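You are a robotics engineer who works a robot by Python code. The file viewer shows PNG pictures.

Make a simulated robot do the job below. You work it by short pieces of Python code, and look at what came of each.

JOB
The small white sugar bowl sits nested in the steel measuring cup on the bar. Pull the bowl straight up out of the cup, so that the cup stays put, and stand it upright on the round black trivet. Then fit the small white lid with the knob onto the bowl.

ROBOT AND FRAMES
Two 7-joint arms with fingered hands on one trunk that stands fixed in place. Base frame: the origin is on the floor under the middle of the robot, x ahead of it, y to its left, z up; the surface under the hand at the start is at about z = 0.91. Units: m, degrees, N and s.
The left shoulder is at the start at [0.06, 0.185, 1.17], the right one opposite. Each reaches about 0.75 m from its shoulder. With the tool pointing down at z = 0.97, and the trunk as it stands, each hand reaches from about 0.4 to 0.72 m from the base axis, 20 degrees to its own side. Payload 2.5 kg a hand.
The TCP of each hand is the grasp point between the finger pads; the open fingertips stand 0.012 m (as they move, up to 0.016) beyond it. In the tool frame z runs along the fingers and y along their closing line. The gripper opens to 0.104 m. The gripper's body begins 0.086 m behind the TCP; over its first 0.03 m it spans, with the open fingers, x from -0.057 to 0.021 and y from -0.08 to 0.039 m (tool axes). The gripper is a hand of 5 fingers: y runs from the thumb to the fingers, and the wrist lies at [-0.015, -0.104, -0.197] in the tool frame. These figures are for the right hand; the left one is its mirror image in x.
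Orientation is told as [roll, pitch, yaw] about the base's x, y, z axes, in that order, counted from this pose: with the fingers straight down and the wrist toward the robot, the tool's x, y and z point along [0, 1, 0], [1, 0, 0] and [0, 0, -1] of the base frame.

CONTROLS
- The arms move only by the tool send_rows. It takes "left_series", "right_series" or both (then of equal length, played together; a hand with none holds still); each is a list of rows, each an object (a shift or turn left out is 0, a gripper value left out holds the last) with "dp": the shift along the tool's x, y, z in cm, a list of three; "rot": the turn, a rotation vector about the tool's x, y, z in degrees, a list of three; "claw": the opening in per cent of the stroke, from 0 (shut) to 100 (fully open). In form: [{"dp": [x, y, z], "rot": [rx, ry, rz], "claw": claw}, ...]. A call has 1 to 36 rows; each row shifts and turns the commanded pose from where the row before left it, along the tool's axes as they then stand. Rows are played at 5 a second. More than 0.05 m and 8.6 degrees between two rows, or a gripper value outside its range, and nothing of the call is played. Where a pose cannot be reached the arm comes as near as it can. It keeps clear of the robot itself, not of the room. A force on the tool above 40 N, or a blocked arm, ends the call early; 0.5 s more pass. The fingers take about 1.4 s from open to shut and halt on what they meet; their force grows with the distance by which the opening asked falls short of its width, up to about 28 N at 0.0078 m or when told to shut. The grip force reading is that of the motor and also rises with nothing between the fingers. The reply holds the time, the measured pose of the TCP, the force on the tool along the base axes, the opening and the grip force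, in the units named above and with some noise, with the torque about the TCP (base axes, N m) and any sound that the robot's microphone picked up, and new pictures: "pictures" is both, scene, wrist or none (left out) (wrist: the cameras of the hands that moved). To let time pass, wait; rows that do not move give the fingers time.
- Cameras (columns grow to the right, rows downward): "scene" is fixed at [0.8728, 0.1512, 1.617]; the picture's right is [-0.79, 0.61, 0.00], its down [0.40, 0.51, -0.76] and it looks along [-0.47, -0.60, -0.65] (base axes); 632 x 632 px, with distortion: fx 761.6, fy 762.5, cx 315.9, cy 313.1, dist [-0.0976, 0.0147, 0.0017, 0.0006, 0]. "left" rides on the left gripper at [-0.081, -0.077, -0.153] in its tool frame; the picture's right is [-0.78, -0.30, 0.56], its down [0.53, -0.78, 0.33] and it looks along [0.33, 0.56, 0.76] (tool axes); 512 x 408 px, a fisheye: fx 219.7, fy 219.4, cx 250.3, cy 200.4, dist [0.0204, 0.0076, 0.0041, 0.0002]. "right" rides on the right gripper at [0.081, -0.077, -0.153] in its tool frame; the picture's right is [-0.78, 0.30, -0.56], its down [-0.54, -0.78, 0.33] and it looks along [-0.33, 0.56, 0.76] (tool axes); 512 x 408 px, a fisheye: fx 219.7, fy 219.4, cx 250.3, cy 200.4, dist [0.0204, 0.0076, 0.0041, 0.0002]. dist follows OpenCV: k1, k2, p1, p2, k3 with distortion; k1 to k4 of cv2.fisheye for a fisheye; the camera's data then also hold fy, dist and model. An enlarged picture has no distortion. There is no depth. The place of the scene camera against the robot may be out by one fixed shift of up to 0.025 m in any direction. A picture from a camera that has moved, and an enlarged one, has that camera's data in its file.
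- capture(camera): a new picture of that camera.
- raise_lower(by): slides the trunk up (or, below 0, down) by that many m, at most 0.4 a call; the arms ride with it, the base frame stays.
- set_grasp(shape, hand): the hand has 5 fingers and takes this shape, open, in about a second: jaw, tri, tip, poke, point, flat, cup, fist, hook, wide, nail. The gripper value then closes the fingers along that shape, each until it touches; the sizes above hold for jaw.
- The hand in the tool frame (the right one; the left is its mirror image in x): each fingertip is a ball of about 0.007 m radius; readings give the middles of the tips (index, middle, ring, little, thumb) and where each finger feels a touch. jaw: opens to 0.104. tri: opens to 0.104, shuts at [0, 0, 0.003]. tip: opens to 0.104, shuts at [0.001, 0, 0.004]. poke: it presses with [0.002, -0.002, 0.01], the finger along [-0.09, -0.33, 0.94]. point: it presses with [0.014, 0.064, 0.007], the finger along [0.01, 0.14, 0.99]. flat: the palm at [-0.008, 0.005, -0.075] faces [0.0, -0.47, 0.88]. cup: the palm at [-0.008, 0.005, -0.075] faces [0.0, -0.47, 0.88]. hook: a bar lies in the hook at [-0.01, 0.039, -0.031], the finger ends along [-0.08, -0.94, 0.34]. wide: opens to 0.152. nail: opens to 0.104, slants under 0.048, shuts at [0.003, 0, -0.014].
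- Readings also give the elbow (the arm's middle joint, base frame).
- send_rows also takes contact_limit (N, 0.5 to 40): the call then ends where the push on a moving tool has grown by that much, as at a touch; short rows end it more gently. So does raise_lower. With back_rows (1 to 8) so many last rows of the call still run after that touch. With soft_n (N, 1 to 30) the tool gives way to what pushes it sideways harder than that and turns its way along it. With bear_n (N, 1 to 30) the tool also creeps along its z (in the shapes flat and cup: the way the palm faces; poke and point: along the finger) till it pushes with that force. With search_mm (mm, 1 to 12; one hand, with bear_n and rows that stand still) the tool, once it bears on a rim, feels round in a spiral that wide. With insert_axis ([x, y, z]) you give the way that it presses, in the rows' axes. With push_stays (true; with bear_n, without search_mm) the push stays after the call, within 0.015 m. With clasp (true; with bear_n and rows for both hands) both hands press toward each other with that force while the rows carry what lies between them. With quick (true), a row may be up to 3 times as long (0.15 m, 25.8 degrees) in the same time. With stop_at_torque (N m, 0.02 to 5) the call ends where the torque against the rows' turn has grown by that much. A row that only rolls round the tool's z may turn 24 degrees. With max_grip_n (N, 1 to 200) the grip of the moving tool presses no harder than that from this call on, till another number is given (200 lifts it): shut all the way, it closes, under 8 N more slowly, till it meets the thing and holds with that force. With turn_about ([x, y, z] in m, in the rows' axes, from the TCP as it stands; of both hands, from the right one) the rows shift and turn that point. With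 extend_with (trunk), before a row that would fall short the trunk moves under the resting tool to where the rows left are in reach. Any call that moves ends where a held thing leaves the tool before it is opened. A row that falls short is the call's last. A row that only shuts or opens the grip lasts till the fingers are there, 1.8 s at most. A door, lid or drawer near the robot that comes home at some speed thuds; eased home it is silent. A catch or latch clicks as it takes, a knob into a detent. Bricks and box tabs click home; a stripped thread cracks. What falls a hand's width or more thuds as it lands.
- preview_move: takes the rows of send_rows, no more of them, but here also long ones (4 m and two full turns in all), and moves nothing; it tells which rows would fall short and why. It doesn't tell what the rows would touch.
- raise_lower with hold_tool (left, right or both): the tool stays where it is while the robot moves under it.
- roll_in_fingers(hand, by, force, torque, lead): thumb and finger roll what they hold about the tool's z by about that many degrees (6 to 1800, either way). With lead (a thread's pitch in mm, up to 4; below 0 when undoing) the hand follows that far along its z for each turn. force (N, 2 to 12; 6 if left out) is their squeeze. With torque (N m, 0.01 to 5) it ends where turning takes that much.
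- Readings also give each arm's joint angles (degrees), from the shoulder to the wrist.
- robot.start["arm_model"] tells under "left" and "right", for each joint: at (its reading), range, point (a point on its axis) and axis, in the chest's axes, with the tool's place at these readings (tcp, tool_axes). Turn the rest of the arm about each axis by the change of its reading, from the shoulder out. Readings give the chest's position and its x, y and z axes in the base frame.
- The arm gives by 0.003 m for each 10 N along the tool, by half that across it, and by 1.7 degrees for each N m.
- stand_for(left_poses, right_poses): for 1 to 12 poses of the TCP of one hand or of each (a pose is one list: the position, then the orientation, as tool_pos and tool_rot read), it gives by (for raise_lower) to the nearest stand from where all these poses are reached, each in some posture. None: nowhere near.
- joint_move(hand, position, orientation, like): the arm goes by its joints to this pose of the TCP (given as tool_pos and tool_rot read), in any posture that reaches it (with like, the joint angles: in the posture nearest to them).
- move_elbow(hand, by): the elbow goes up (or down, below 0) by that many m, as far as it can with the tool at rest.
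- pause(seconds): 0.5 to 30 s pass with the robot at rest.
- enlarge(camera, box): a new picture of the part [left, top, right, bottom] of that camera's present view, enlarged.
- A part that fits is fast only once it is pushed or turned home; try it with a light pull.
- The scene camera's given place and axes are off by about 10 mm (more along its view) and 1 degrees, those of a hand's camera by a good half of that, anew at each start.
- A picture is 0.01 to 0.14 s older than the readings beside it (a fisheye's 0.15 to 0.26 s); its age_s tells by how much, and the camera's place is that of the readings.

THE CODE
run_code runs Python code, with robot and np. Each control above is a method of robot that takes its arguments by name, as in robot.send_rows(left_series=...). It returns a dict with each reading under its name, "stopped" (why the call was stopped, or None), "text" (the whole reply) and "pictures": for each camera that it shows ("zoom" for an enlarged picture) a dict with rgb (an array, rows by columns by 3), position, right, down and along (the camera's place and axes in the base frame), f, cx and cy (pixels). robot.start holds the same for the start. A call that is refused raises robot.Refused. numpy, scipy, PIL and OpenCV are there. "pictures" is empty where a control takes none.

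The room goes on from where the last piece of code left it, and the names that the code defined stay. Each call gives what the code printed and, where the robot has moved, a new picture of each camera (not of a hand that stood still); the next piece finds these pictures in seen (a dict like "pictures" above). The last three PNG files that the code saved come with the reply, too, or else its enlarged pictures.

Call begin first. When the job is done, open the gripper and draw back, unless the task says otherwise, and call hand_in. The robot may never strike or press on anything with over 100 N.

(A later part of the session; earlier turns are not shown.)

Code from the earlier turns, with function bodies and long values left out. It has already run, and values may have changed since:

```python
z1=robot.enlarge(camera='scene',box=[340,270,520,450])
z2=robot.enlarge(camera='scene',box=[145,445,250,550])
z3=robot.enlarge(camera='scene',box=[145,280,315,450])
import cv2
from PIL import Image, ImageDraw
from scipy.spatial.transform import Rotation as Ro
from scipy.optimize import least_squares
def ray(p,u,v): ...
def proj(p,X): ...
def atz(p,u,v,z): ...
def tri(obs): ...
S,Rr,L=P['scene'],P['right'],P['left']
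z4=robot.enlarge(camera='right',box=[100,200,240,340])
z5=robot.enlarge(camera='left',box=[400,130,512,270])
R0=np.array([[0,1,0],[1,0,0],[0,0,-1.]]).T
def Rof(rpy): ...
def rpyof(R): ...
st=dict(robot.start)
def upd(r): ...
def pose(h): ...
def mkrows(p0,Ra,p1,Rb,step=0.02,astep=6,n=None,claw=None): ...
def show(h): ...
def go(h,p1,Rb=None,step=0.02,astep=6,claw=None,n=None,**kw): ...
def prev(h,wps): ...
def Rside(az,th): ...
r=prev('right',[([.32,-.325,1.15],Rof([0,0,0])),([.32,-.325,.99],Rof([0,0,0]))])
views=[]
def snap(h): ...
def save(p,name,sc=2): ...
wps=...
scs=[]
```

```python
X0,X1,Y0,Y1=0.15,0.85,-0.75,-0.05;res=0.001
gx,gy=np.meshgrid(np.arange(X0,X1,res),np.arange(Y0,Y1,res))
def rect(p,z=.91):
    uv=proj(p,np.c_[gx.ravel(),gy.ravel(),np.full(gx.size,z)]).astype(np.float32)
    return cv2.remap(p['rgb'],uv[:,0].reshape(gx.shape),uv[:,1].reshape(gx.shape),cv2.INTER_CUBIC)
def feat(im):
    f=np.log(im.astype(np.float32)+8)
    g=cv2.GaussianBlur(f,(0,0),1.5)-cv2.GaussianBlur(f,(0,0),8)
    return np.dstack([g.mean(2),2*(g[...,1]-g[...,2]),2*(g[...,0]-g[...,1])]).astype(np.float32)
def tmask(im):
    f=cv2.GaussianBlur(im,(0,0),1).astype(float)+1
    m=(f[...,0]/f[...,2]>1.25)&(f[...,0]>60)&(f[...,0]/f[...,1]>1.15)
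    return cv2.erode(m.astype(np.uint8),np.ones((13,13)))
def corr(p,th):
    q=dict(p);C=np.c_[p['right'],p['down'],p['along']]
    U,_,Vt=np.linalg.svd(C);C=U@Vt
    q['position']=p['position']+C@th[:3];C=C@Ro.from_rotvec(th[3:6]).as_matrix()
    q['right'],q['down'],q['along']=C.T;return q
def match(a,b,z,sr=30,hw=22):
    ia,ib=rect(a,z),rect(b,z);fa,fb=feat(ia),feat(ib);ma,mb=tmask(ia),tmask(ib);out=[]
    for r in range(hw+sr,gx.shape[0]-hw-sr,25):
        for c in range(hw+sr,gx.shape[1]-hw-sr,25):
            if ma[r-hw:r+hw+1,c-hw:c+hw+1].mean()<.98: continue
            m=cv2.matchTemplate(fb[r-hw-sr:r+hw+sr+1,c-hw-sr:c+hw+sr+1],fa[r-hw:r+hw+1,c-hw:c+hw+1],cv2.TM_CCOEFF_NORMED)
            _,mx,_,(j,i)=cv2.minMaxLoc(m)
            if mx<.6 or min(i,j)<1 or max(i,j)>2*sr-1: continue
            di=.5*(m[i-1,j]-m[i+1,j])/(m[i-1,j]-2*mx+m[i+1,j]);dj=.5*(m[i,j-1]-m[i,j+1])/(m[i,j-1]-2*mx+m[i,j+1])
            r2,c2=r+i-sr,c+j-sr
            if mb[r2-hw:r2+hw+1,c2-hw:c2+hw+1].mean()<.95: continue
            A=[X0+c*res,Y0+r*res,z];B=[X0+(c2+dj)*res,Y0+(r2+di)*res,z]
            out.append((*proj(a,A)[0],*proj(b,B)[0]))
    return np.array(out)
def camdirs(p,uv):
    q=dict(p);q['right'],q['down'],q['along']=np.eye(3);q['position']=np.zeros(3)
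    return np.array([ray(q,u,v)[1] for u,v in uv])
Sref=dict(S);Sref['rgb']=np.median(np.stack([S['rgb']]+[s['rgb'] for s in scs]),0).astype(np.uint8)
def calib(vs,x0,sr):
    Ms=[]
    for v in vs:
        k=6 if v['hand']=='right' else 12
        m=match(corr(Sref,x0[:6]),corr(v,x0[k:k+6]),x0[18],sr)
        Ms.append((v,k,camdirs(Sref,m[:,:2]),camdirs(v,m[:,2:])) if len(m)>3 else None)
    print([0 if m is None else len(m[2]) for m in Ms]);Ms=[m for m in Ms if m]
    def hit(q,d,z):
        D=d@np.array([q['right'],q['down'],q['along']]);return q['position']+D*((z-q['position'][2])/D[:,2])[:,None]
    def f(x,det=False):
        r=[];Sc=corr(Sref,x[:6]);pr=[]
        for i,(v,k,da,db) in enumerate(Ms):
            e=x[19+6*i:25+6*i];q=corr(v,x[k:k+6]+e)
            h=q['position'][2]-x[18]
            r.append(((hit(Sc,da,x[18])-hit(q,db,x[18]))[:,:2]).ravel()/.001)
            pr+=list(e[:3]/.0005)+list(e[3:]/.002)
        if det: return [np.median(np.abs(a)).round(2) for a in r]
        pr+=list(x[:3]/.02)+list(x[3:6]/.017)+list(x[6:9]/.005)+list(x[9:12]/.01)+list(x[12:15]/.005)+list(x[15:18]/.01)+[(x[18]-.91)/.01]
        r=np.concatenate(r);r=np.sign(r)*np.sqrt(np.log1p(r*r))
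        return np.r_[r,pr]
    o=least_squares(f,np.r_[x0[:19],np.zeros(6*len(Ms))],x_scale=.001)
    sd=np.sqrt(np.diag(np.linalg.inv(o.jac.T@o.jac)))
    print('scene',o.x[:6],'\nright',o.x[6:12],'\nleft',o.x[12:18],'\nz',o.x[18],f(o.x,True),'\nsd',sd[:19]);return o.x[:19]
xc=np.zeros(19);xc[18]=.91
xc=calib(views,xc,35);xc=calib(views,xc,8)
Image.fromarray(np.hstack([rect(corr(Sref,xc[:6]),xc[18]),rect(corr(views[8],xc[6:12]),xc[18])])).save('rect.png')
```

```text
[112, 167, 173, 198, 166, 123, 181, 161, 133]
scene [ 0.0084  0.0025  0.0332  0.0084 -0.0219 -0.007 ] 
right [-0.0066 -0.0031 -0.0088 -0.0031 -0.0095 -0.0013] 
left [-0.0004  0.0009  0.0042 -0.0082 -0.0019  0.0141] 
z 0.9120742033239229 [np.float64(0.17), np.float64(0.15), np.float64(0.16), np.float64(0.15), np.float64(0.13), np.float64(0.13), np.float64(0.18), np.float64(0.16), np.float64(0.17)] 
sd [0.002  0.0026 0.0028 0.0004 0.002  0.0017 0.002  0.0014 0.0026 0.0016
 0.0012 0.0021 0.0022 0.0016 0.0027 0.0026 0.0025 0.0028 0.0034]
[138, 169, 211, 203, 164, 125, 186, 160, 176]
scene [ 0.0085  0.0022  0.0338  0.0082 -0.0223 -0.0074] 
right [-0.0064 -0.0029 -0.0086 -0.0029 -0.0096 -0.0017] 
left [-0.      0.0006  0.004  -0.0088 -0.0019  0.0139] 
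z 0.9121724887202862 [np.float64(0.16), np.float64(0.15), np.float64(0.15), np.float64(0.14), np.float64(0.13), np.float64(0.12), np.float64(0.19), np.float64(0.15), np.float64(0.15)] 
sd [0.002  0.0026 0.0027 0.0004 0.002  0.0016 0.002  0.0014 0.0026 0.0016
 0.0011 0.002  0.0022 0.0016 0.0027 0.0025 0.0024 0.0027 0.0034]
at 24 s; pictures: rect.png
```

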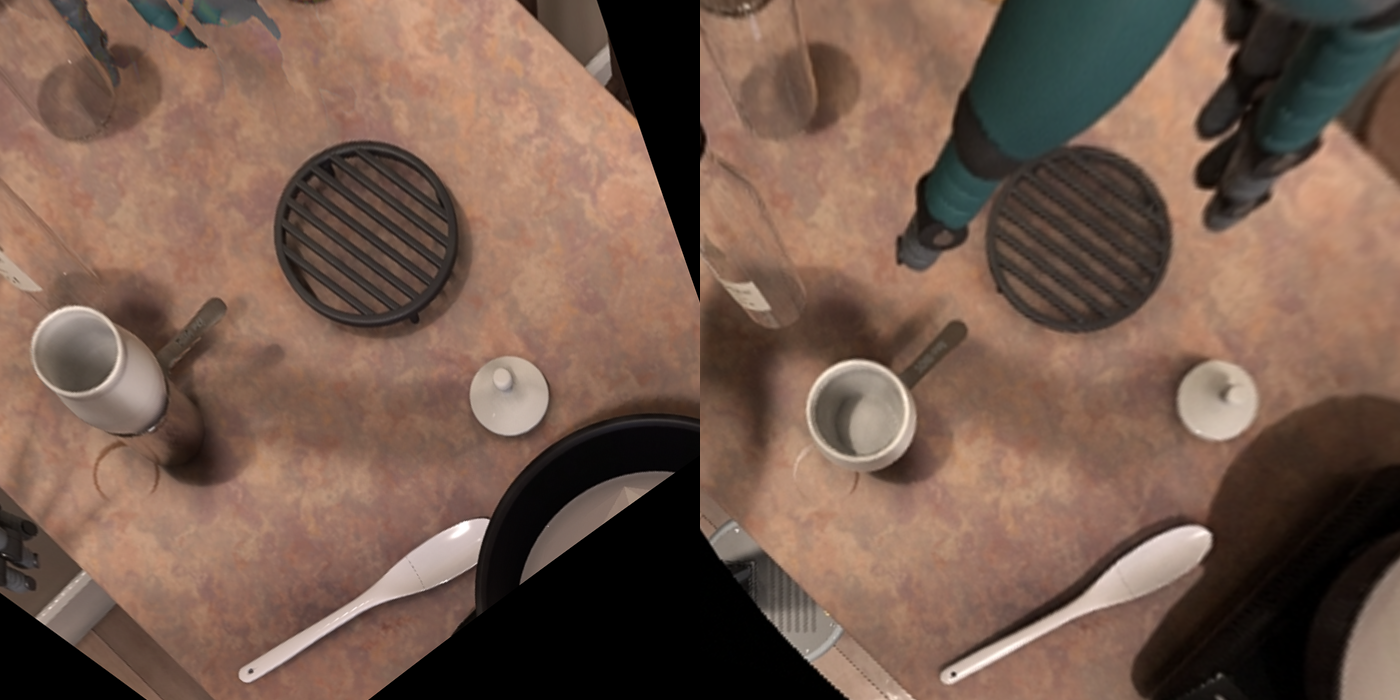

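```python
def C(p,cam):
    k={'scene':0,'right':6,'left':12}[cam];return corr(p,xc[k:k+6])
Z1,Z2,Z3=[C(z['pictures']['zoom'],'scene') for z in(z1,z2,z3)];Z4=C(z4['pictures']['zoom'],'right');Z5=C(z5['pictures']['zoom'],'left')
V=[C(v,v['hand']) for v in views];Sc=C(Sref,'scene')
print({k:v for k,v in Z4.items() if k!='rgb'})
def fitc(obs,x0,fixz=None):
    def f(x):
        r=[];z=x[2] if fixz is None else fixz
        for p,pts in obs:
            for u,v in pts: r.append((np.linalg.norm(atz(p,u,v,z)[:2]-x[:2])-x[3])*1000)
        if fixz is not None: r.append((x[2]-fixz)*1000)
        return r
    o=least_squares(f,x0,x_scale=.001);print(o.x,np.round(o.fun,1));return o.x
def circ(c,r,n=72):
    t=np.linspace(0,2*np.pi,n);return np.c_[c[0]+r*np.cos(t),c[1]+r*np.sin(t),np.full(n,c[2])]
def draw(p,curves,pts=(),sc=1):
    im=Image.fromarray(p['rgb']).resize((p['rgb'].shape[1]*sc,p['rgb'].shape[0]*sc),Image.LANCZOS);d=ImageDraw.Draw(im)
    for cu in curves:
        for u,v in (proj(p,cu)+.5)*sc-.5: d.ellipse([u-.8,v-.8,u+.8,v+.8],fill=(0,255,0))
    for X in pts:
        u,v=(proj(p,X)[0]+.5)*sc-.5;d.ellipse([u-3,v-3,u+3,v+3],outline=(255,0,0))
    return im
h2=lambda L:[((u-.5)/2,(v-.5)/2) for u,v in L]
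print('rim');rim=fitc([(Z1,[(278,168),(385,104),(511,192),(410,258),(320,120),(470,130)]),(Z4,[(361,180),(300,123),(218,205),(278,262)]),(V[8],h2([(366,637),(312,693),(252,636),(309,581)])),(V[2],h2([(165,574),(215,522),(267,575),(217,629)]))],[.32,-.32,1.01,.04])
print('trivet');tv=fitc([(Z3,[(57,320),(340,128),(575,290),(290,484)]),(V[3],h2([(271,528),(356,441),(441,530),(357,617)])),(V[8],h2([(435,470),(492,401),(568,487),(510,555)])),(V[4],h2([(380,615),(460,525),(464,707)]))],[.52,-.5,.93,.08])
print('lid');ld=fitc([(Z2,[(95,330),(335,129),(523,283),(285,485)]),(V[5],h2([(311,460),(360,411),(410,463),(362,513)])),(V[6],h2([(199,398),(250,348),(303,398),(251,449)])),(V[4],h2([(278,451),(320,409),(363,452),(321,494)]))],[.66,-.35,.92,.04])
kn=tri([(Z2,296,222),(V[5],185.5,227),(V[6],126.5,192),(V[4],163.5,222)]);print('knob',kn)
print('knob r',np.linalg.norm(atz(Z2,242,224,kn[0][2])-atz(Z2,350,224,kn[0][2]))/2)
print('handle',tri([(Z1,28,260),(Z4,442,138),(V[8],210,277.5)]))
print('cap',tri([(Sc,439,174),(C(Rr,'right'),239,361)]))
for n,(u,v) in dict(funnel=(487,260),bottle=(430,297),jar=(342,243),edge1=(590,560),edge2=(560,300)).items(): print(n,atz(Sc,u,v,.912))
print('cuprim');[fitc([(Z1,[(268,303),(300,338),(350,360),(400,367),(450,356),(487,325)])],[.32,-.32,z,.04],z) for z in(.96,.965,.97,.975)]
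print('cupbase');[fitc([(Z1,[(268,395),(300,440),(370,460),(420,451),(460,420)])],[.32,-.32,z,.04],z) for z in(.912,.916)]
a=draw(Z1,[circ(rim[:3],rim[3])]);b=draw(Z2,[circ(ld[:3],ld[3])],[kn[0]])
Image.fromarray(np.hstack([a,b])).save('fit.png')
```

```text
{'position': array([ 0.2624, -0.2639,  1.3804]), 'right': array([ 0.3023, -0.7794,  0.5487]), 'down': array([-0.7778, -0.5345, -0.3306]), 'along': array([ 0.551 , -0.3268, -0.7679]), 'f': 569.9, 'cx': 538.5, 'cy': 6.0, 'age_s': 0.197}
rim
[ 0.3196 -0.3194  1.0118  0.0395] [-1.3  1.2  0.4  0.4 -1.6  0.7 -1.3 -0.9  0.3 -0.7  0.2 -0.1  0.1 -0.4
 -1.9  2.   2.5  0.3]
trivet
[ 0.5229 -0.5025  0.9276  0.0892] [-0.8  0.4  0.6 -0.2 -1.   0.1 -0.3 -1.3  1.6 -0.5  0.5  0.4 -0.6  1.1
 -0. ]
lid
[ 0.6617 -0.3487  0.9202  0.0392] [-1.4 -0.   0.7  0.5  0.4  0.7 -0.3 -0.2 -0.3 -0.5  0.4  0.  -0.7  0.4
  1.1 -0.7]
knob (array([ 0.6618, -0.349 ,  0.9431]), [array([-6.9, -2. ]), array([0.2, 0.1]), array([0.1, 0.1]), array([-0.8,  0.3])])
knob r 0.00970307493552351
handle (array([ 0.4058, -0.4072,  0.9588]), [array([-0.3, -0.5]), array([-0.3,  0.4]), array([-0. , -0.2])])
cap (array([ 0.2262, -0.4496,  1.1154]), [array([2.2, 1.8]), array([ 2.6, -0.2])])
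funnel [ 0.0842 -0.4693  0.912 ]
bottle [ 0.2166 -0.4553  0.912 ]
jar [ 0.2335 -0.6389  0.912 ]
edge1 [ 0.3794 -0.0409  0.912 ]
edge2 [ 0.0713 -0.3374  0.912 ]
cuprim
[ 0.3166 -0.321   0.96    0.0405] [ 0.2 -0.2 -0.4  0.4  0.2 -0.2  0. ]
[ 0.3209 -0.3174  0.965   0.0402] [ 0.2 -0.2 -0.4  0.4  0.2 -0.2  0. ]
[ 0.3251 -0.3138  0.97    0.0399] [ 0.2 -0.2 -0.4  0.4  0.2 -0.2  0. ]
[ 0.3293 -0.3102  0.975   0.0395] [ 0.2 -0.2 -0.4  0.4  0.2 -0.2  0. ]
cupbase
[ 0.3191 -0.319   0.912   0.0356] [-0.4  0.8 -0.1 -0.7  0.4  0. ]
[ 0.3222 -0.3163  0.916   0.0354] [-0.4  0.8 -0.1 -0.7  0.4  0. ]
at 24 s; pictures: fit.png
```

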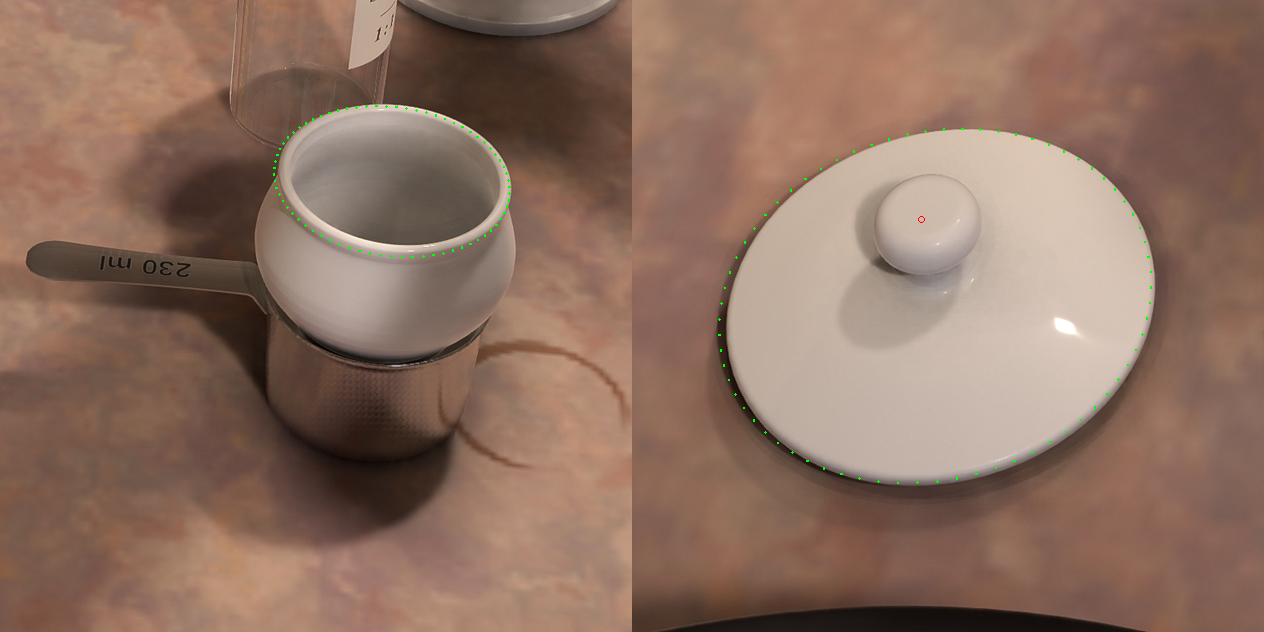

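```python
ax=np.array([.3202,-.3197])
zs=np.arange(.955,1.015,.005)
for side in([(277,178),(262,208),(256,240),(259,270),(272,302),(300,333),(340,354)],[(512,212),(516,255),(510,285),(492,320),(460,345),(420,358)]):
    print(np.round([min(np.linalg.norm(atz(Z1,u,v,z)[:2]-ax) for u,v in side) for z in zs],4))
print(zs)
upd(robot.set_grasp(shape='tri',hand='right'));print(st['right_fingertips'],st['right_grip_width'])
Rb=Rof([0,0,-12])
prev('right',[([*ax,1.15],Rb),([*ax,1.06],Rb),([*ax,.985],Rb),([*ax,1.08],Rb),([.523,-.5025,1.08],Rof([0,0,-25])),([.523,-.5025,.96],Rof([0,0,-25]))])
go('right',[*ax,1.15],Rb);snap('right')
```

```text
[0.0298 0.0349 0.0386 0.041  0.0421 0.0426 0.0428 0.0418 0.0404 0.0386
 0.0377 0.0377]
[0.0309 0.0352 0.0397 0.0439 0.0454 0.0458 0.0458 0.0456 0.0441 0.0426
 0.0418 0.0419]
[0.955 0.96  0.965 0.97  0.975 0.98  0.985 0.99  0.995 1.    1.005 1.01 ]
[[0.0083, 0.0583, 0.003], [-0.009, 0.0595, 0.0044], [-0.0251, -0.0073, -0.053], [-0.0374, -0.0091, -0.0557], [0.0002, -0.0605, 0.0014]] 0.1022
every row is in reach
right fingertips at the last pose, as now bent (base frame): [[0.578, -0.519, 0.955], [0.572, -0.534, 0.954], [0.505, -0.521, 1.011], [0.498, -0.531, 1.014], [0.468, -0.476, 0.957]]
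right pos [0.3208, -0.3155, 1.1492] rot [0.0, 0.0, -12.1] F [-0.1, 0.7, -0.1] T [-0.03, 0.01, -0.02] w 0.1022 gf 0.1 elbow [0.0738, -0.4512, 1.1915] q [7.8, 91.7, 41.2, 128.8, 93.3, -103.4, 49.1] stopped None
at 28 s; pictures: scene, right
```

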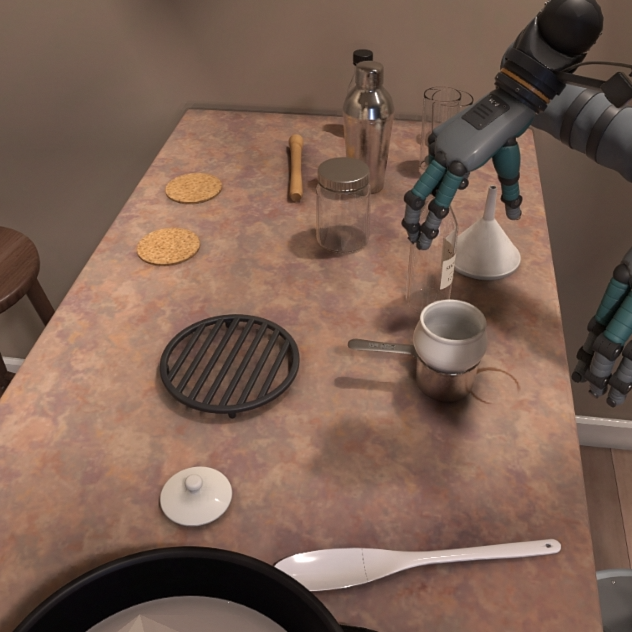

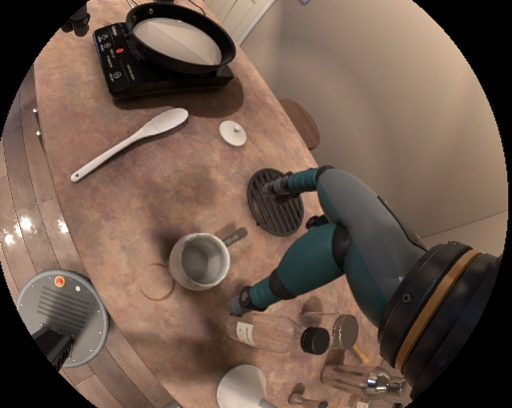

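```python
show('right')
upd(robot.raise_lower(by=0.10));show('right');print(st['chest position'])
go('right',[*ax,1.15],Rb);
r=upd(robot.move_elbow(hand='right',by=0.04));show('right')
go('right',[*ax,1.08],Rb,step=.015);v=snap('right');show('right')
Vn=C(v,'right');p,R=pose('right')
a=draw(Vn,[circ(rim[:3],rim[3])],p+np.array(st['right_fingertips'])@R.T,2);a.save('a.png')
sc=C(robot.capture(camera='scene')['pictures']['scene'],'scene');draw(sc,[],p+np.array(st['right_fingertips'])@R.T,2).save('b.png')
```

```text
right pos [0.321, -0.3155, 1.1489] rot [0.0, 0.3, -12.1] F [-0.5, -0.2, 0.1] T [0.0, 0.0, 0.0] w 0.1022 gf 0.0 elbow [0.0732, -0.4526, 1.1928] q [7.7, 91.9, 41.1, 128.7, 93.4, -103.3, 49.0] stopped None
right pos [0.3196, -0.3167, 1.2502] rot [0.0, 0.3, -12.1] F [-0.2, 1.2, 0.2] T [0.0, -0.01, 0.0] w 0.1022 gf 0.0 elbow [0.0714, -0.4576, 1.2948] q [8.3, 91.6, 40.5, 128.8, 93.3, -103.4, 49.0] stopped None
[0.0036, -0.0037, 1.2699]
right pos [0.3225, -0.3195, 1.1497] rot [0.0, 0.3, -12.1] F [0.6, 0.1, 0.3] T [0.01, -0.04, 0.0] w 0.1022 gf 0.0 elbow [0.0626, -0.4412, 1.1858] q [-5.8, 69.2, 41.8, 141.3, 72.5, -104.7, 44.6] stopped None
right pos [0.3226, -0.3195, 1.15] rot [0.0, 0.2, -12.0] F [0.0, -0.1, -0.2] T [-0.01, 0.02, -0.02] w 0.1022 gf 0.1 elbow [0.0423, -0.4515, 1.2234] q [-31.9, 75.4, 62.4, 141.3, 75.8, -94.6, 47.5] stopped None
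right pos [0.3208, -0.3208, 1.0873] rot [0.0, 0.3, -12.0] F [-0.2, 0.0, 0.1] T [0.01, -0.02, 0.03] w 0.1022 gf 0.0 elbow [0.0139, -0.4384, 1.1911] q [-38.1, 66.6, 52.5, 144.4, 61.4, -86.0, 44.9] stopped None
right pos [0.3205, -0.3207, 1.0869] rot [0.0, 0.3, -12.1] F [-0.1, -0.5, -0.4] T [0.02, 0.01, 0.02] w 0.1022 gf 0.1 elbow [0.0116, -0.4409, 1.1906] q [-38.1, 66.5, 52.5, 144.5, 61.3, -86.0, 44.9] stopped None
at 35 s; pictures: scene, right, left, a.png, b.png
```

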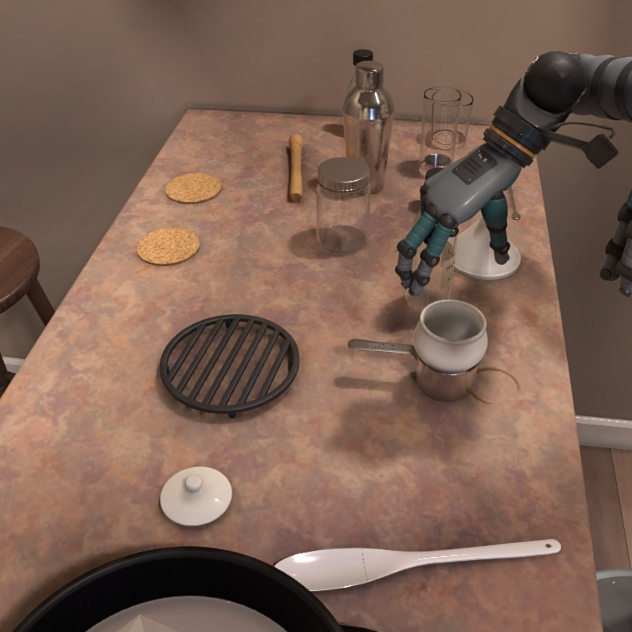

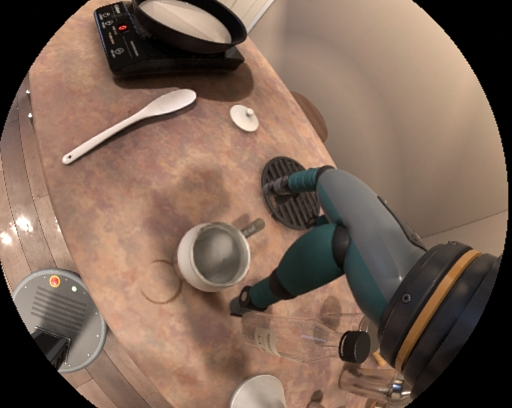

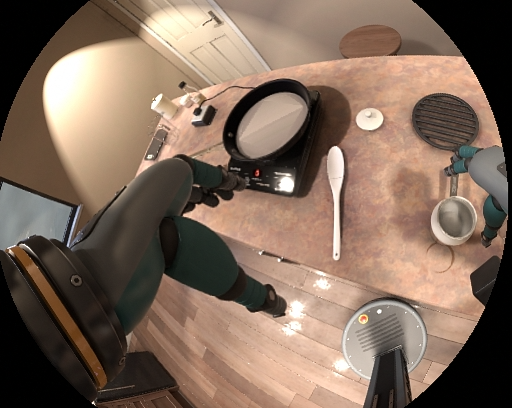

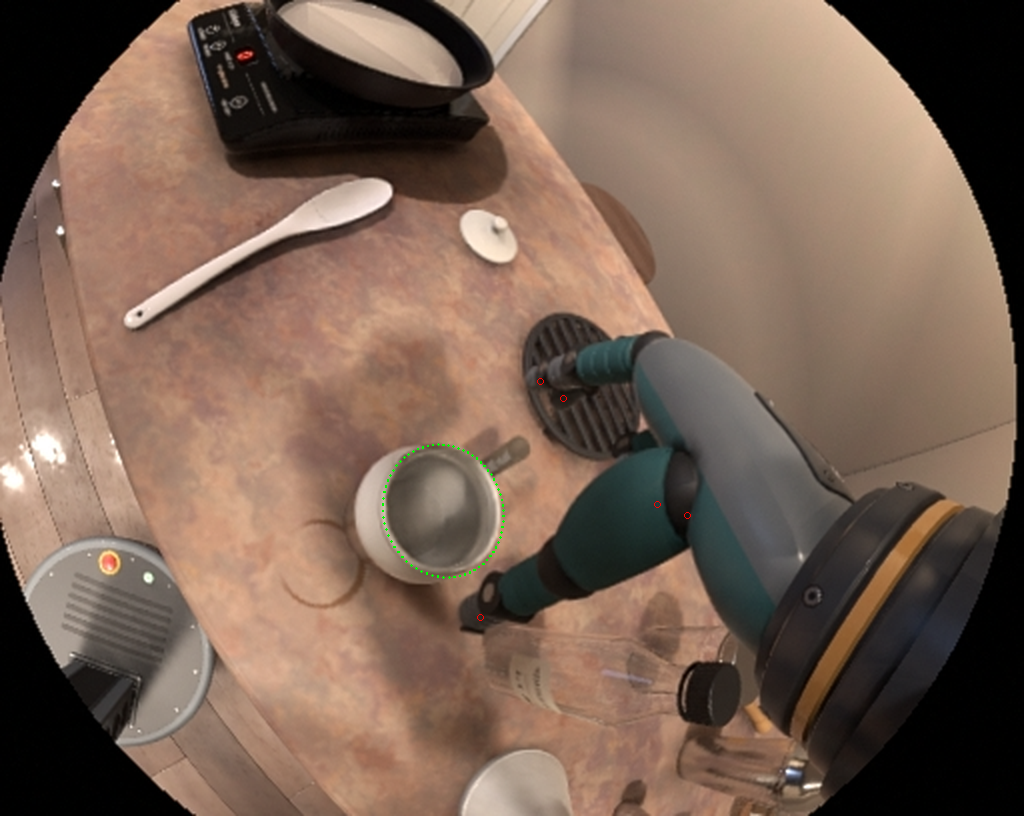

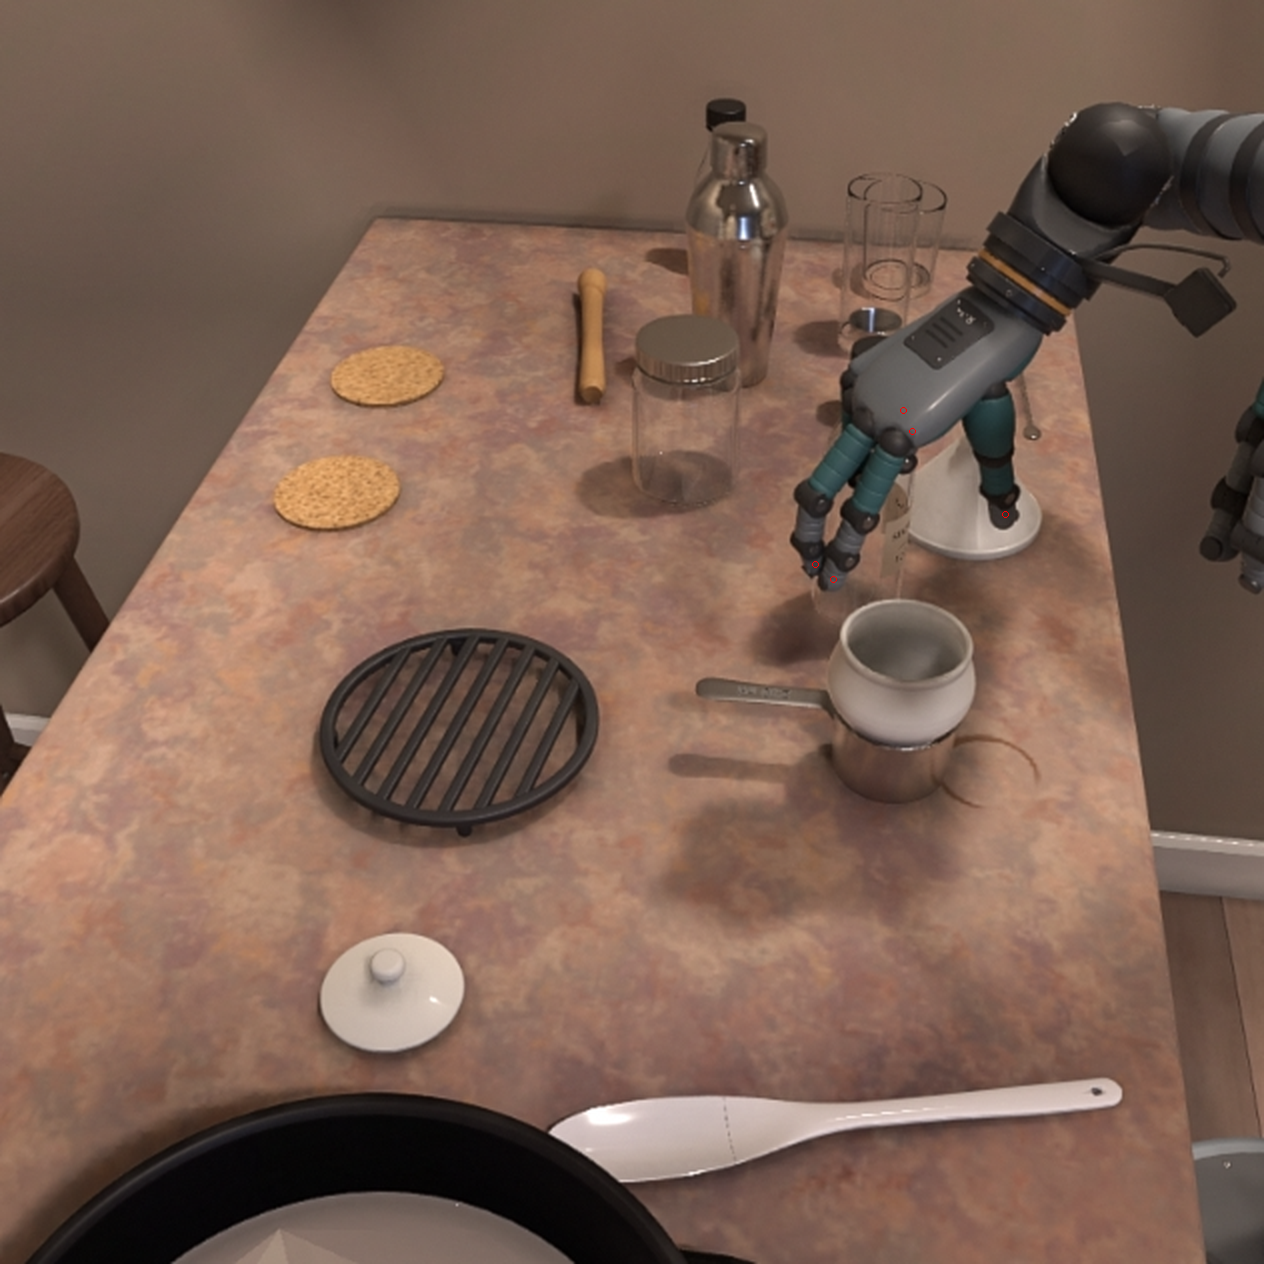

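```python
Rb=Rof([0,0,2]);ax=np.array([.3196,-.3192])
r=go('right',[*ax,1.08],Rb,astep=3);print(r['text'])
go('right',[*ax,1.04],Rb,step=.01,contact_limit=5)
v=snap('right');show('right')
def overlay(curves,name='a.png',box=None):
    p,R=pose('right');tp=p+np.array(st['right_fingertips'])@R.T
    a=draw(C(robot.capture(camera='right')['pictures']['right'],'right'),curves,tp,2);a.save(name)
    if box:
        z=C(robot.enlarge(camera='scene',box=box)['pictures']['zoom'],'scene');draw(z,curves,tp).save('b.png');return z
z=overlay([circ(rim[:3],rim[3])],box=[340,230,540,430])
```

```text
right pos [0.321, -0.3204, 1.0806] rot [0.2, -0.4, 2.1] F [-0.3, 0.5, -0.1] T [0.01, 0.0, -0.01] w 0.1022 gf 0.1 elbow [-0.0052, -0.4305, 1.1817] q [-40.7, 62.4, 56.0, 140.6, 69.2, -79.0, 24.7] stopped None
clock: 36.8
left_tool_pos: [0.375, -0.0754, 1.28]
left_tool_rot: [0.0, 0.1, 0.1]
left_contact_force: [0.7, -0.1, 0.1]
left_ft_torque: [0.0, 0.03, -0.03]
left_grip_width: 0.1036
left_grip_force: 0.0
left_shape: jaw
left_fingertips: [[-0.0058, 0.058, 0.0026], [0.0109, 0.0586, 0.0036], [0.0282, 0.0598, -0.0002], [0.0426, 0.0575, -0.0191], [0.0002, -0.0592, 0.0018]]
left_joint angles: [121.6, 5.1, -75.4, 95.8, 85.9, -104.5, 89.7]
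left_elbow: [0.2884, 0.1896, 1.414]
right_tool_pos: [0.321, -0.3204, 1.0806]
right_tool_rot: [0.2, -0.4, 2.1]
right_contact_force: [-0.3, 0.5, -0.1]
right_ft_torque: [0.01, 0.0, -0.01]
right_grip_width: 0.1022
right_grip_force: 0.1
right_shape: tri
right_fingertips: [[0.0083, 0.0583, 0.003], [-0.009, 0.0595, 0.0044], [-0.0251, -0.0067, -0.055], [-0.0369, -0.0076, -0.0612], [0.0002, -0.0605, 0.0014]]
right_joint angles: [-40.7, 62.4, 56.0, 140.6, 69.2, -79.0, 24.7]
right_elbow: [-0.0052, -0.4305, 1.1817]
right joints allow a turn about the tool's z of: [10.0, -210.0]
trunk travel left (down, up): [-0.825, 0.025]
chest position: [0.0032, -0.0017, 1.2696]
chest axes: [[1.0, 0.0, -0.0024], [0.0, 1.0, 0.0021], [0.0024, -0.0021, 1.0]]
right pos [0.3185, -0.318, 1.041] rot [-0.2, 0.1, 2.2] F [0.7, -1.0, -0.3] T [0.01, 0.01, -0.03] w 0.1022 gf 0.0 elbow [-0.0129, -0.4248, 1.1677] q [-43.4, 59.2, 48.2, 140.4, 61.0, -73.0, 23.7] stopped None
right pos [0.3185, -0.3179, 1.0411] rot [-0.2, 0.1, 2.2] F [-0.1, -0.4, -0.4] T [0.02, -0.03, 0.0] w 0.1022 gf 0.1 elbow [-0.0129, -0.4248, 1.1677] q [-43.4, 59.1, 48.2, 140.5, 61.0, -73.0, 23.7] stopped None
at 40 s; pictures: scene, right, a.png, b.png
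```

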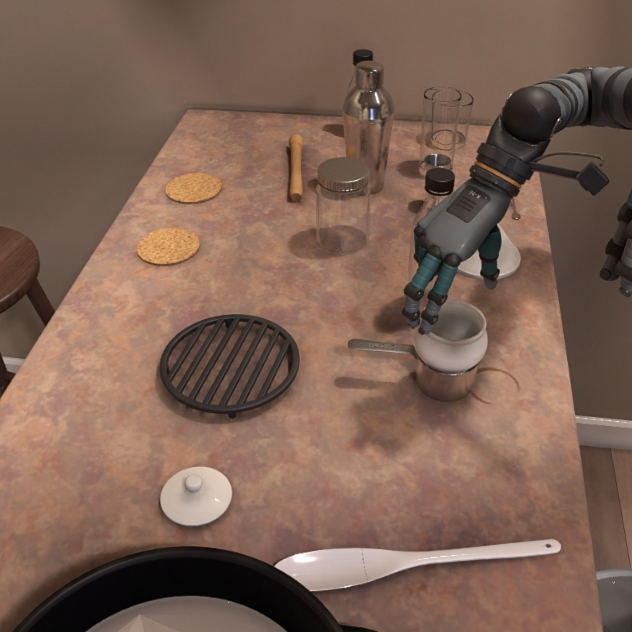

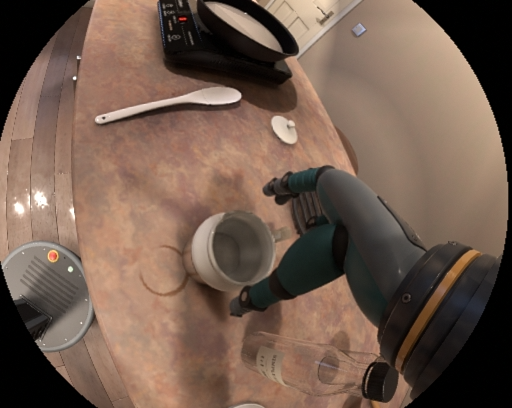

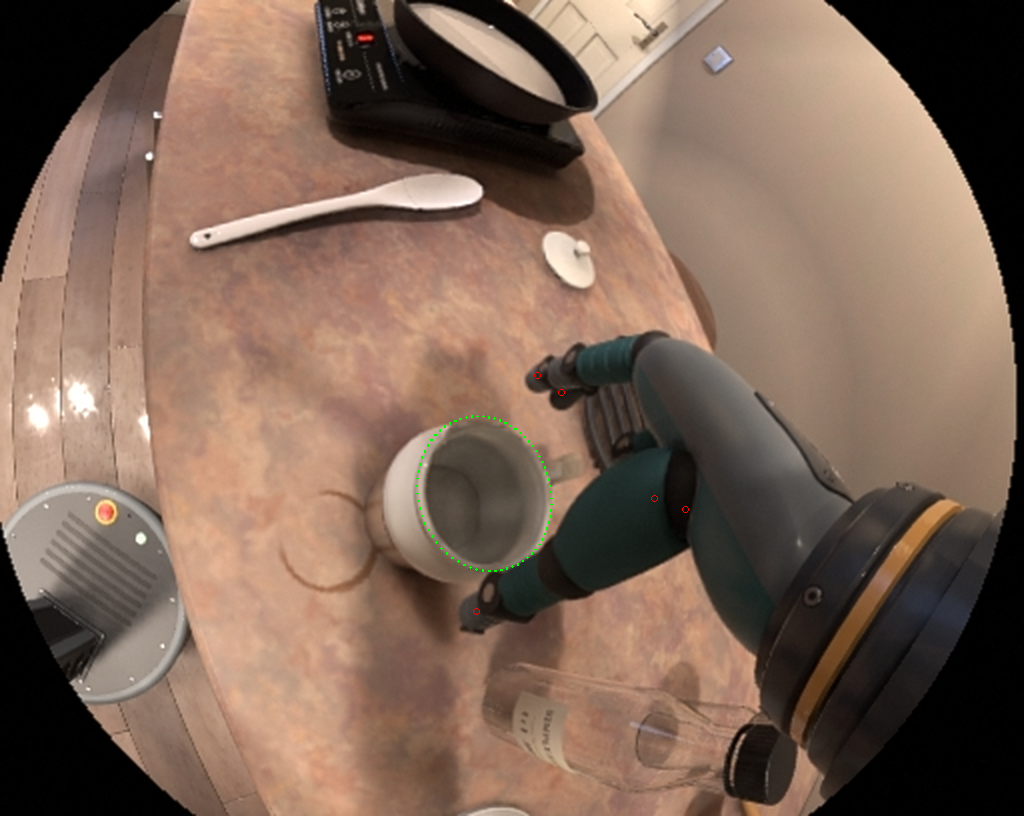

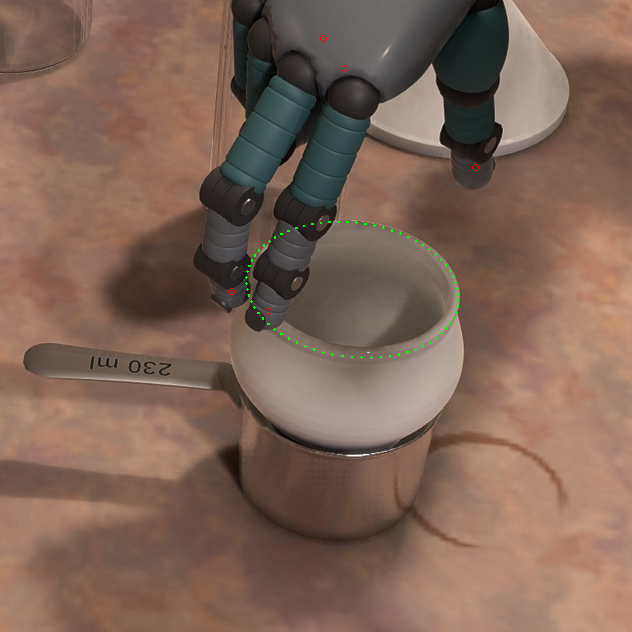

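```python
ax=np.array([.3194,-.3190])
go('right',[*ax,1.005],Rb,step=.008,contact_limit=3)
if not st['stopped']: go('right',[*ax,.9845],Rb,step=.005,contact_limit=3)
upd(robot.pause(seconds=.6));show('right')
z=overlay([circ(rim[:3],rim[3])],box=[340,250,520,430]);zpre=z
```

```text
right pos [0.3197, -0.3189, 1.0026] rot [-0.2, 0.1, 2.1] F [-0.7, -0.5, 0.2] T [-0.01, 0.0, 0.01] w 0.1022 gf 0.0 elbow [-0.026, -0.4223, 1.1668] q [-45.7, 57.6, 40.5, 138.2, 53.6, -65.6, 23.4] stopped None
right pos [0.32, -0.3213, 0.9849] rot [0.4, -0.3, 1.7] F [0.9, -0.6, 1.5] T [-0.04, -0.02, -0.02] w 0.1022 gf 0.1 elbow [-0.0292, -0.4164, 1.1608] q [-45.9, 56.0, 36.7, 136.6, 50.3, -62.2, 23.0] stopped None
right pos [0.3198, -0.3212, 0.9849] rot [0.4, -0.2, 1.7] F [-0.2, -0.8, 1.6] T [-0.02, -0.03, 0.02] w 0.1022 gf 0.1 elbow [-0.0295, -0.4164, 1.1618] q [-46.0, 56.0, 36.8, 136.7, 50.3, -62.2, 23.0] stopped None
at 43 s; pictures: scene, right, a.png, b.png
```

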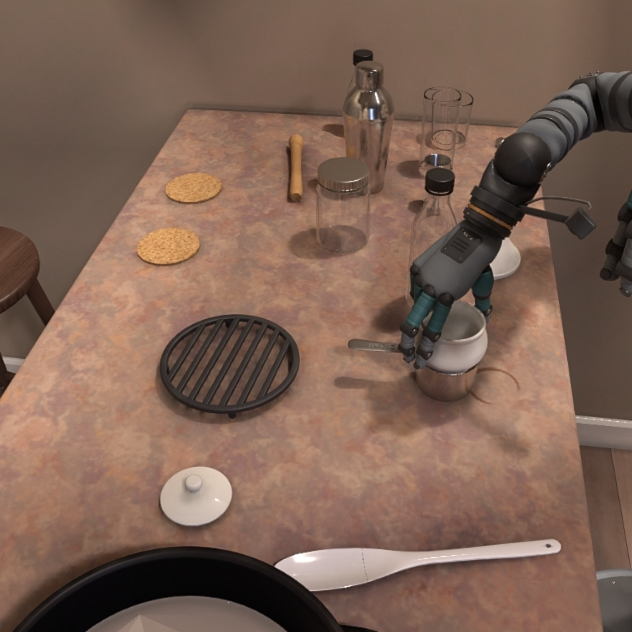

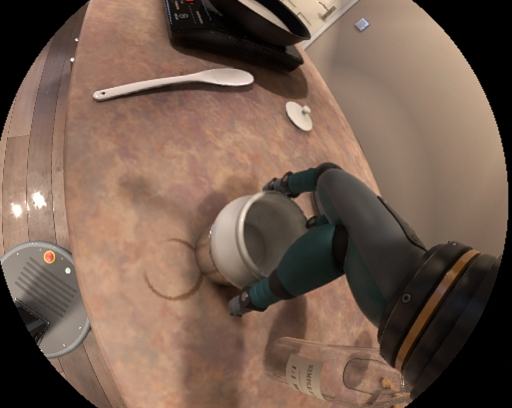

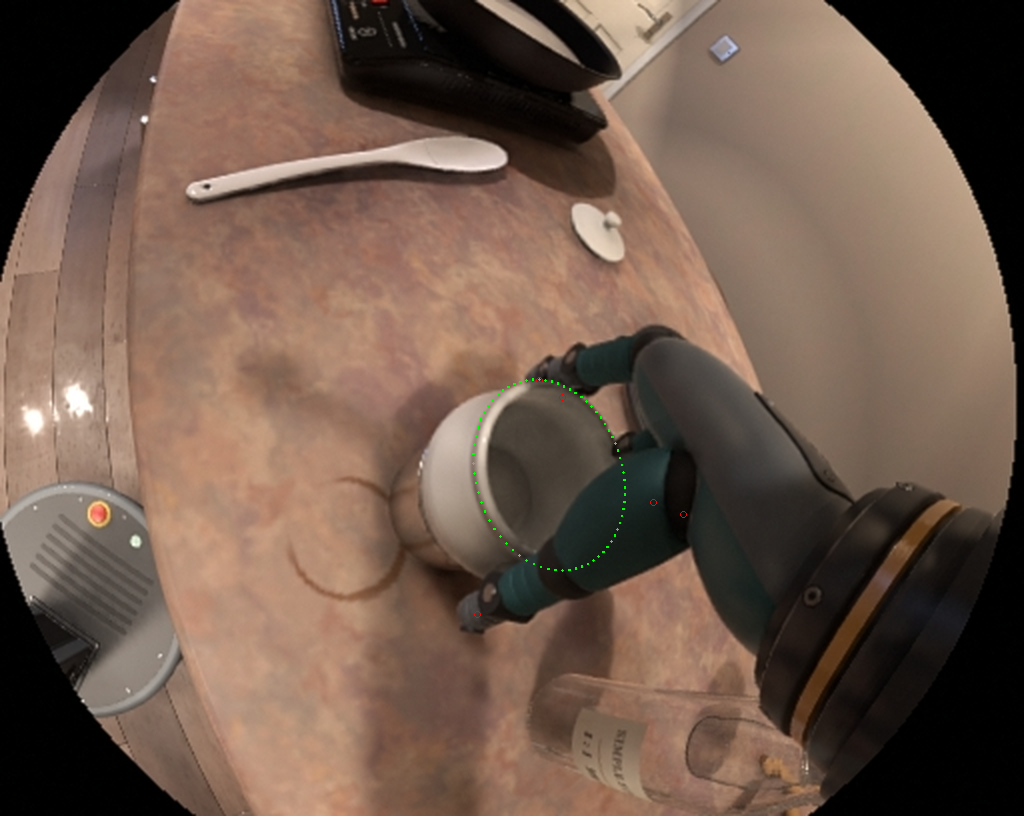

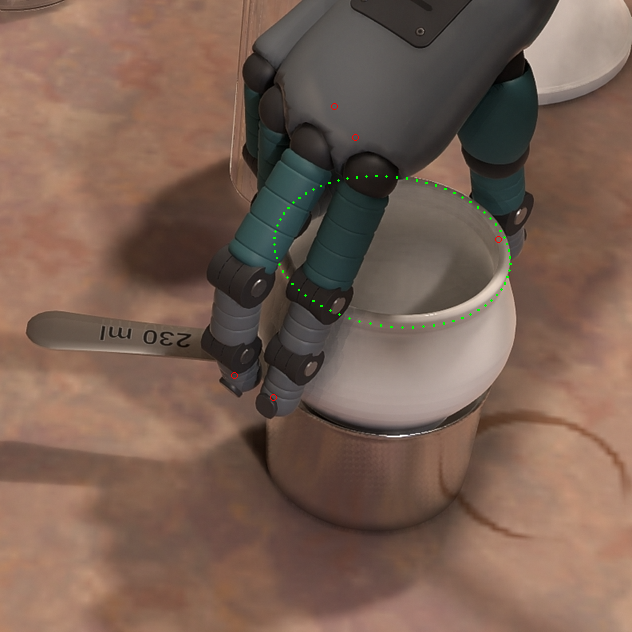

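```python
r=upd(robot.pause(seconds=1));print([l for l in r['text'].split('\n') if 'right' in l])
def rel(h,d,n=1,claw=None,**kw):
    p,R=pose(h);row={'dp':(R.T@np.array(d)*100/n).tolist()}
    if claw is not None: row['claw']=claw
    r=upd(robot.send_rows(**{h+'_series':[row]*n},**kw));show(h);return r
def touches(r): print([l for l in r['text'].split('\n') if ('touch' in l or 'sound' in l or 'heard' in l or 'right_fingertips' in l or 'stop' in l)])
r=rel('right',[0,.002,0],2);touches(r)
r=upd(robot.send_rows(right_series=[{'claw':c} for c in(96,93,90,87)],max_grip_n=12));show('right');touches(r)
```

```text
['right_tool_pos: [0.3195, -0.321, 0.9846]', 'right_tool_rot: [0.5, -0.2, 1.7]', 'right_contact_force: [0.6, 0.1, -0.2]', 'right_mean force: [0.06, -0.28, 0.88]', 'right_ft_torque: [-0.06, -0.02, -0.01]', 'right_grip_width: 0.1022', 'right_grip_force: 0.0', 'right_shape: tri', 'right_fingertips: [[0.0083, 0.0583, 0.003], [-0.009, 0.0595, 0.0044], [-0.0251, -0.0067, -0.055], [-0.0369, -0.0076, -0.0612], [0.0002, -0.0605, 0.0014]]', 'right_touch: [-, -, [-0.0298, 0.0254, -0.0273], -, -]', 'right_joint angles: [-46.0, 55.9, 36.7, 136.7, 50.3, -62.2, 23.0]', 'right_elbow: [-0.0295, -0.4164, 1.1618]']
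right pos [0.3194, -0.318, 0.9856] rot [0.3, 0.0, 1.7] F [-0.4, -0.2, 0.6] T [0.03, -0.04, 0.0] w 0.1022 gf 0.0 elbow [-0.03, -0.415, 1.1605] q [-45.7, 56.1, 36.5, 136.9, 50.1, -62.5, 23.5] stopped None
['right_fingertips: [[0.0083, 0.0583, 0.003], [-0.009, 0.0595, 0.0044], [-0.0249, -0.0075, -0.0549], [-0.0369, -0.0076, -0.0612], [0.0002, -0.0605, 0.0014]]']
right pos [0.3201, -0.3179, 0.9861] rot [0.3, -0.1, 1.7] F [1.7, 0.5, 2.1] T [-0.02, -0.03, 0.03] w 0.0918 gf 7.8 elbow [-0.0278, -0.4161, 1.1601] q [-45.6, 56.2, 36.3, 136.9, 50.0, -62.4, 23.6] stopped None
['right_fingertips: [[0.0086, 0.0522, 0.0051], [-0.0088, 0.0516, 0.0042], [-0.0246, -0.0071, -0.0622], [-0.0364, -0.0078, -0.067], [0.0002, -0.0485, 0.0043]]', 'right_touch: [[0.0075, 0.0394, -0.0256], [-0.0079, 0.0455, 0.0055], -, -, [-0.0006, -0.0415, 0.0042]]']
at 47 s; pictures: scene, right
```

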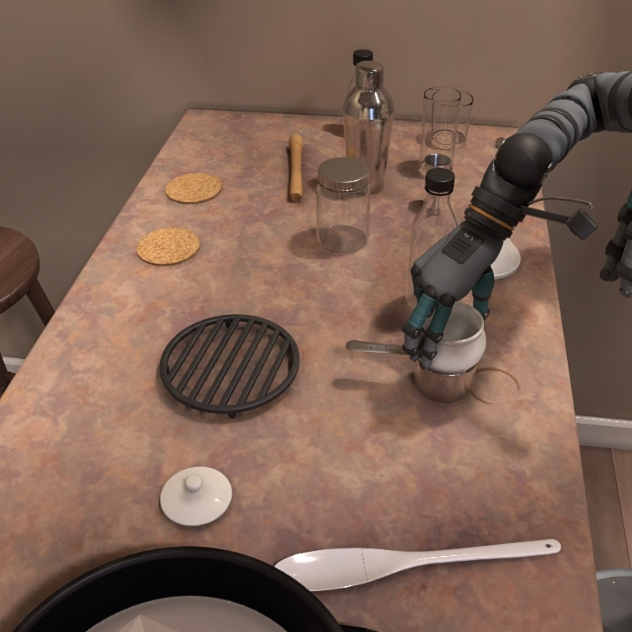

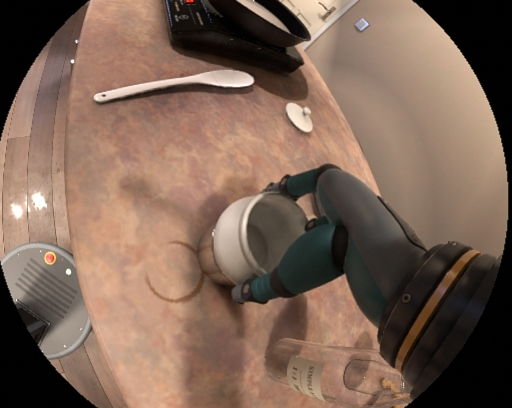

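```python
r=upd(robot.send_rows(right_series=[{'claw':c} for c in(83,78,70,70)],max_grip_n=14));show('right');touches(r)
za=C(robot.enlarge(camera='scene',box=[340,270,520,450])['pictures']['zoom'],'scene')
r=rel('right',[0,0,.004],4,contact_limit=8);touches(r)
r=upd(robot.pause(seconds=1));print(r['right_mean force']);touches(r)
zb=C(robot.enlarge(camera='scene',box=[340,270,520,450])['pictures']['zoom'],'scene')
cur=[circ([.3191,-.319,.912],.0356)]
Image.fromarray(np.hstack([draw(za,cur),draw(zb,cur)])).save('a.png')
```

```text
right pos [0.3209, -0.318, 0.9863] rot [0.3, -0.1, 1.7] F [1.7, 1.0, 3.7] T [0.02, -0.01, 0.03] w 0.0913 gf 13.8 elbow [-0.0276, -0.4145, 1.1634] q [-45.6, 56.3, 36.4, 136.9, 50.2, -62.5, 23.6] stopped None
['right_fingertips: [[0.0097, 0.0498, 0.0048], [-0.0091, 0.0479, 0.0047], [-0.0251, -0.0054, -0.0649], [-0.0372, -0.0058, -0.0699], [0.0, -0.051, 0.0037]]', 'right_touch: [[0.008, 0.0362, -0.0254], [-0.0077, 0.0424, 0.0058], -, -, [-0.0015, -0.0467, 0.0053]]']
right pos [0.3196, -0.319, 0.9886] rot [0.3, 0.1, 1.7] F [-1.2, 0.1, -0.6] T [-0.04, -0.04, 0.0] w 0.0913 gf 14.1 elbow [-0.0276, -0.4145, 1.1634] q [-45.6, 56.3, 37.0, 137.2, 50.6, -63.1, 23.6] stopped None
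['right_fingertips: [[0.0082, 0.0495, 0.005], [-0.0091, 0.0479, 0.0047], [-0.0251, -0.0054, -0.0649], [-0.0372, -0.0058, -0.0699], [0.0003, -0.0501, 0.0045]]', 'right_touch: [[0.0078, 0.0365, -0.0245], [-0.0081, 0.0428, 0.0058], -, -, [-0.0011, -0.0445, 0.0053]]']
[-0.61, -0.12, -0.58]
['right_fingertips: [[0.0082, 0.0495, 0.005], [-0.0087, 0.0499, 0.0054], [-0.0251, -0.0054, -0.0649], [-0.0372, -0.0058, -0.0699], [0.0008, -0.0469, 0.0039]]', 'right_touch: [[0.0072, 0.0447, 0.0069], [-0.0077, 0.0446, 0.0051], -, -, [0.0, -0.0424, 0.006]]']
at 50 s; pictures: scene, a.png
```

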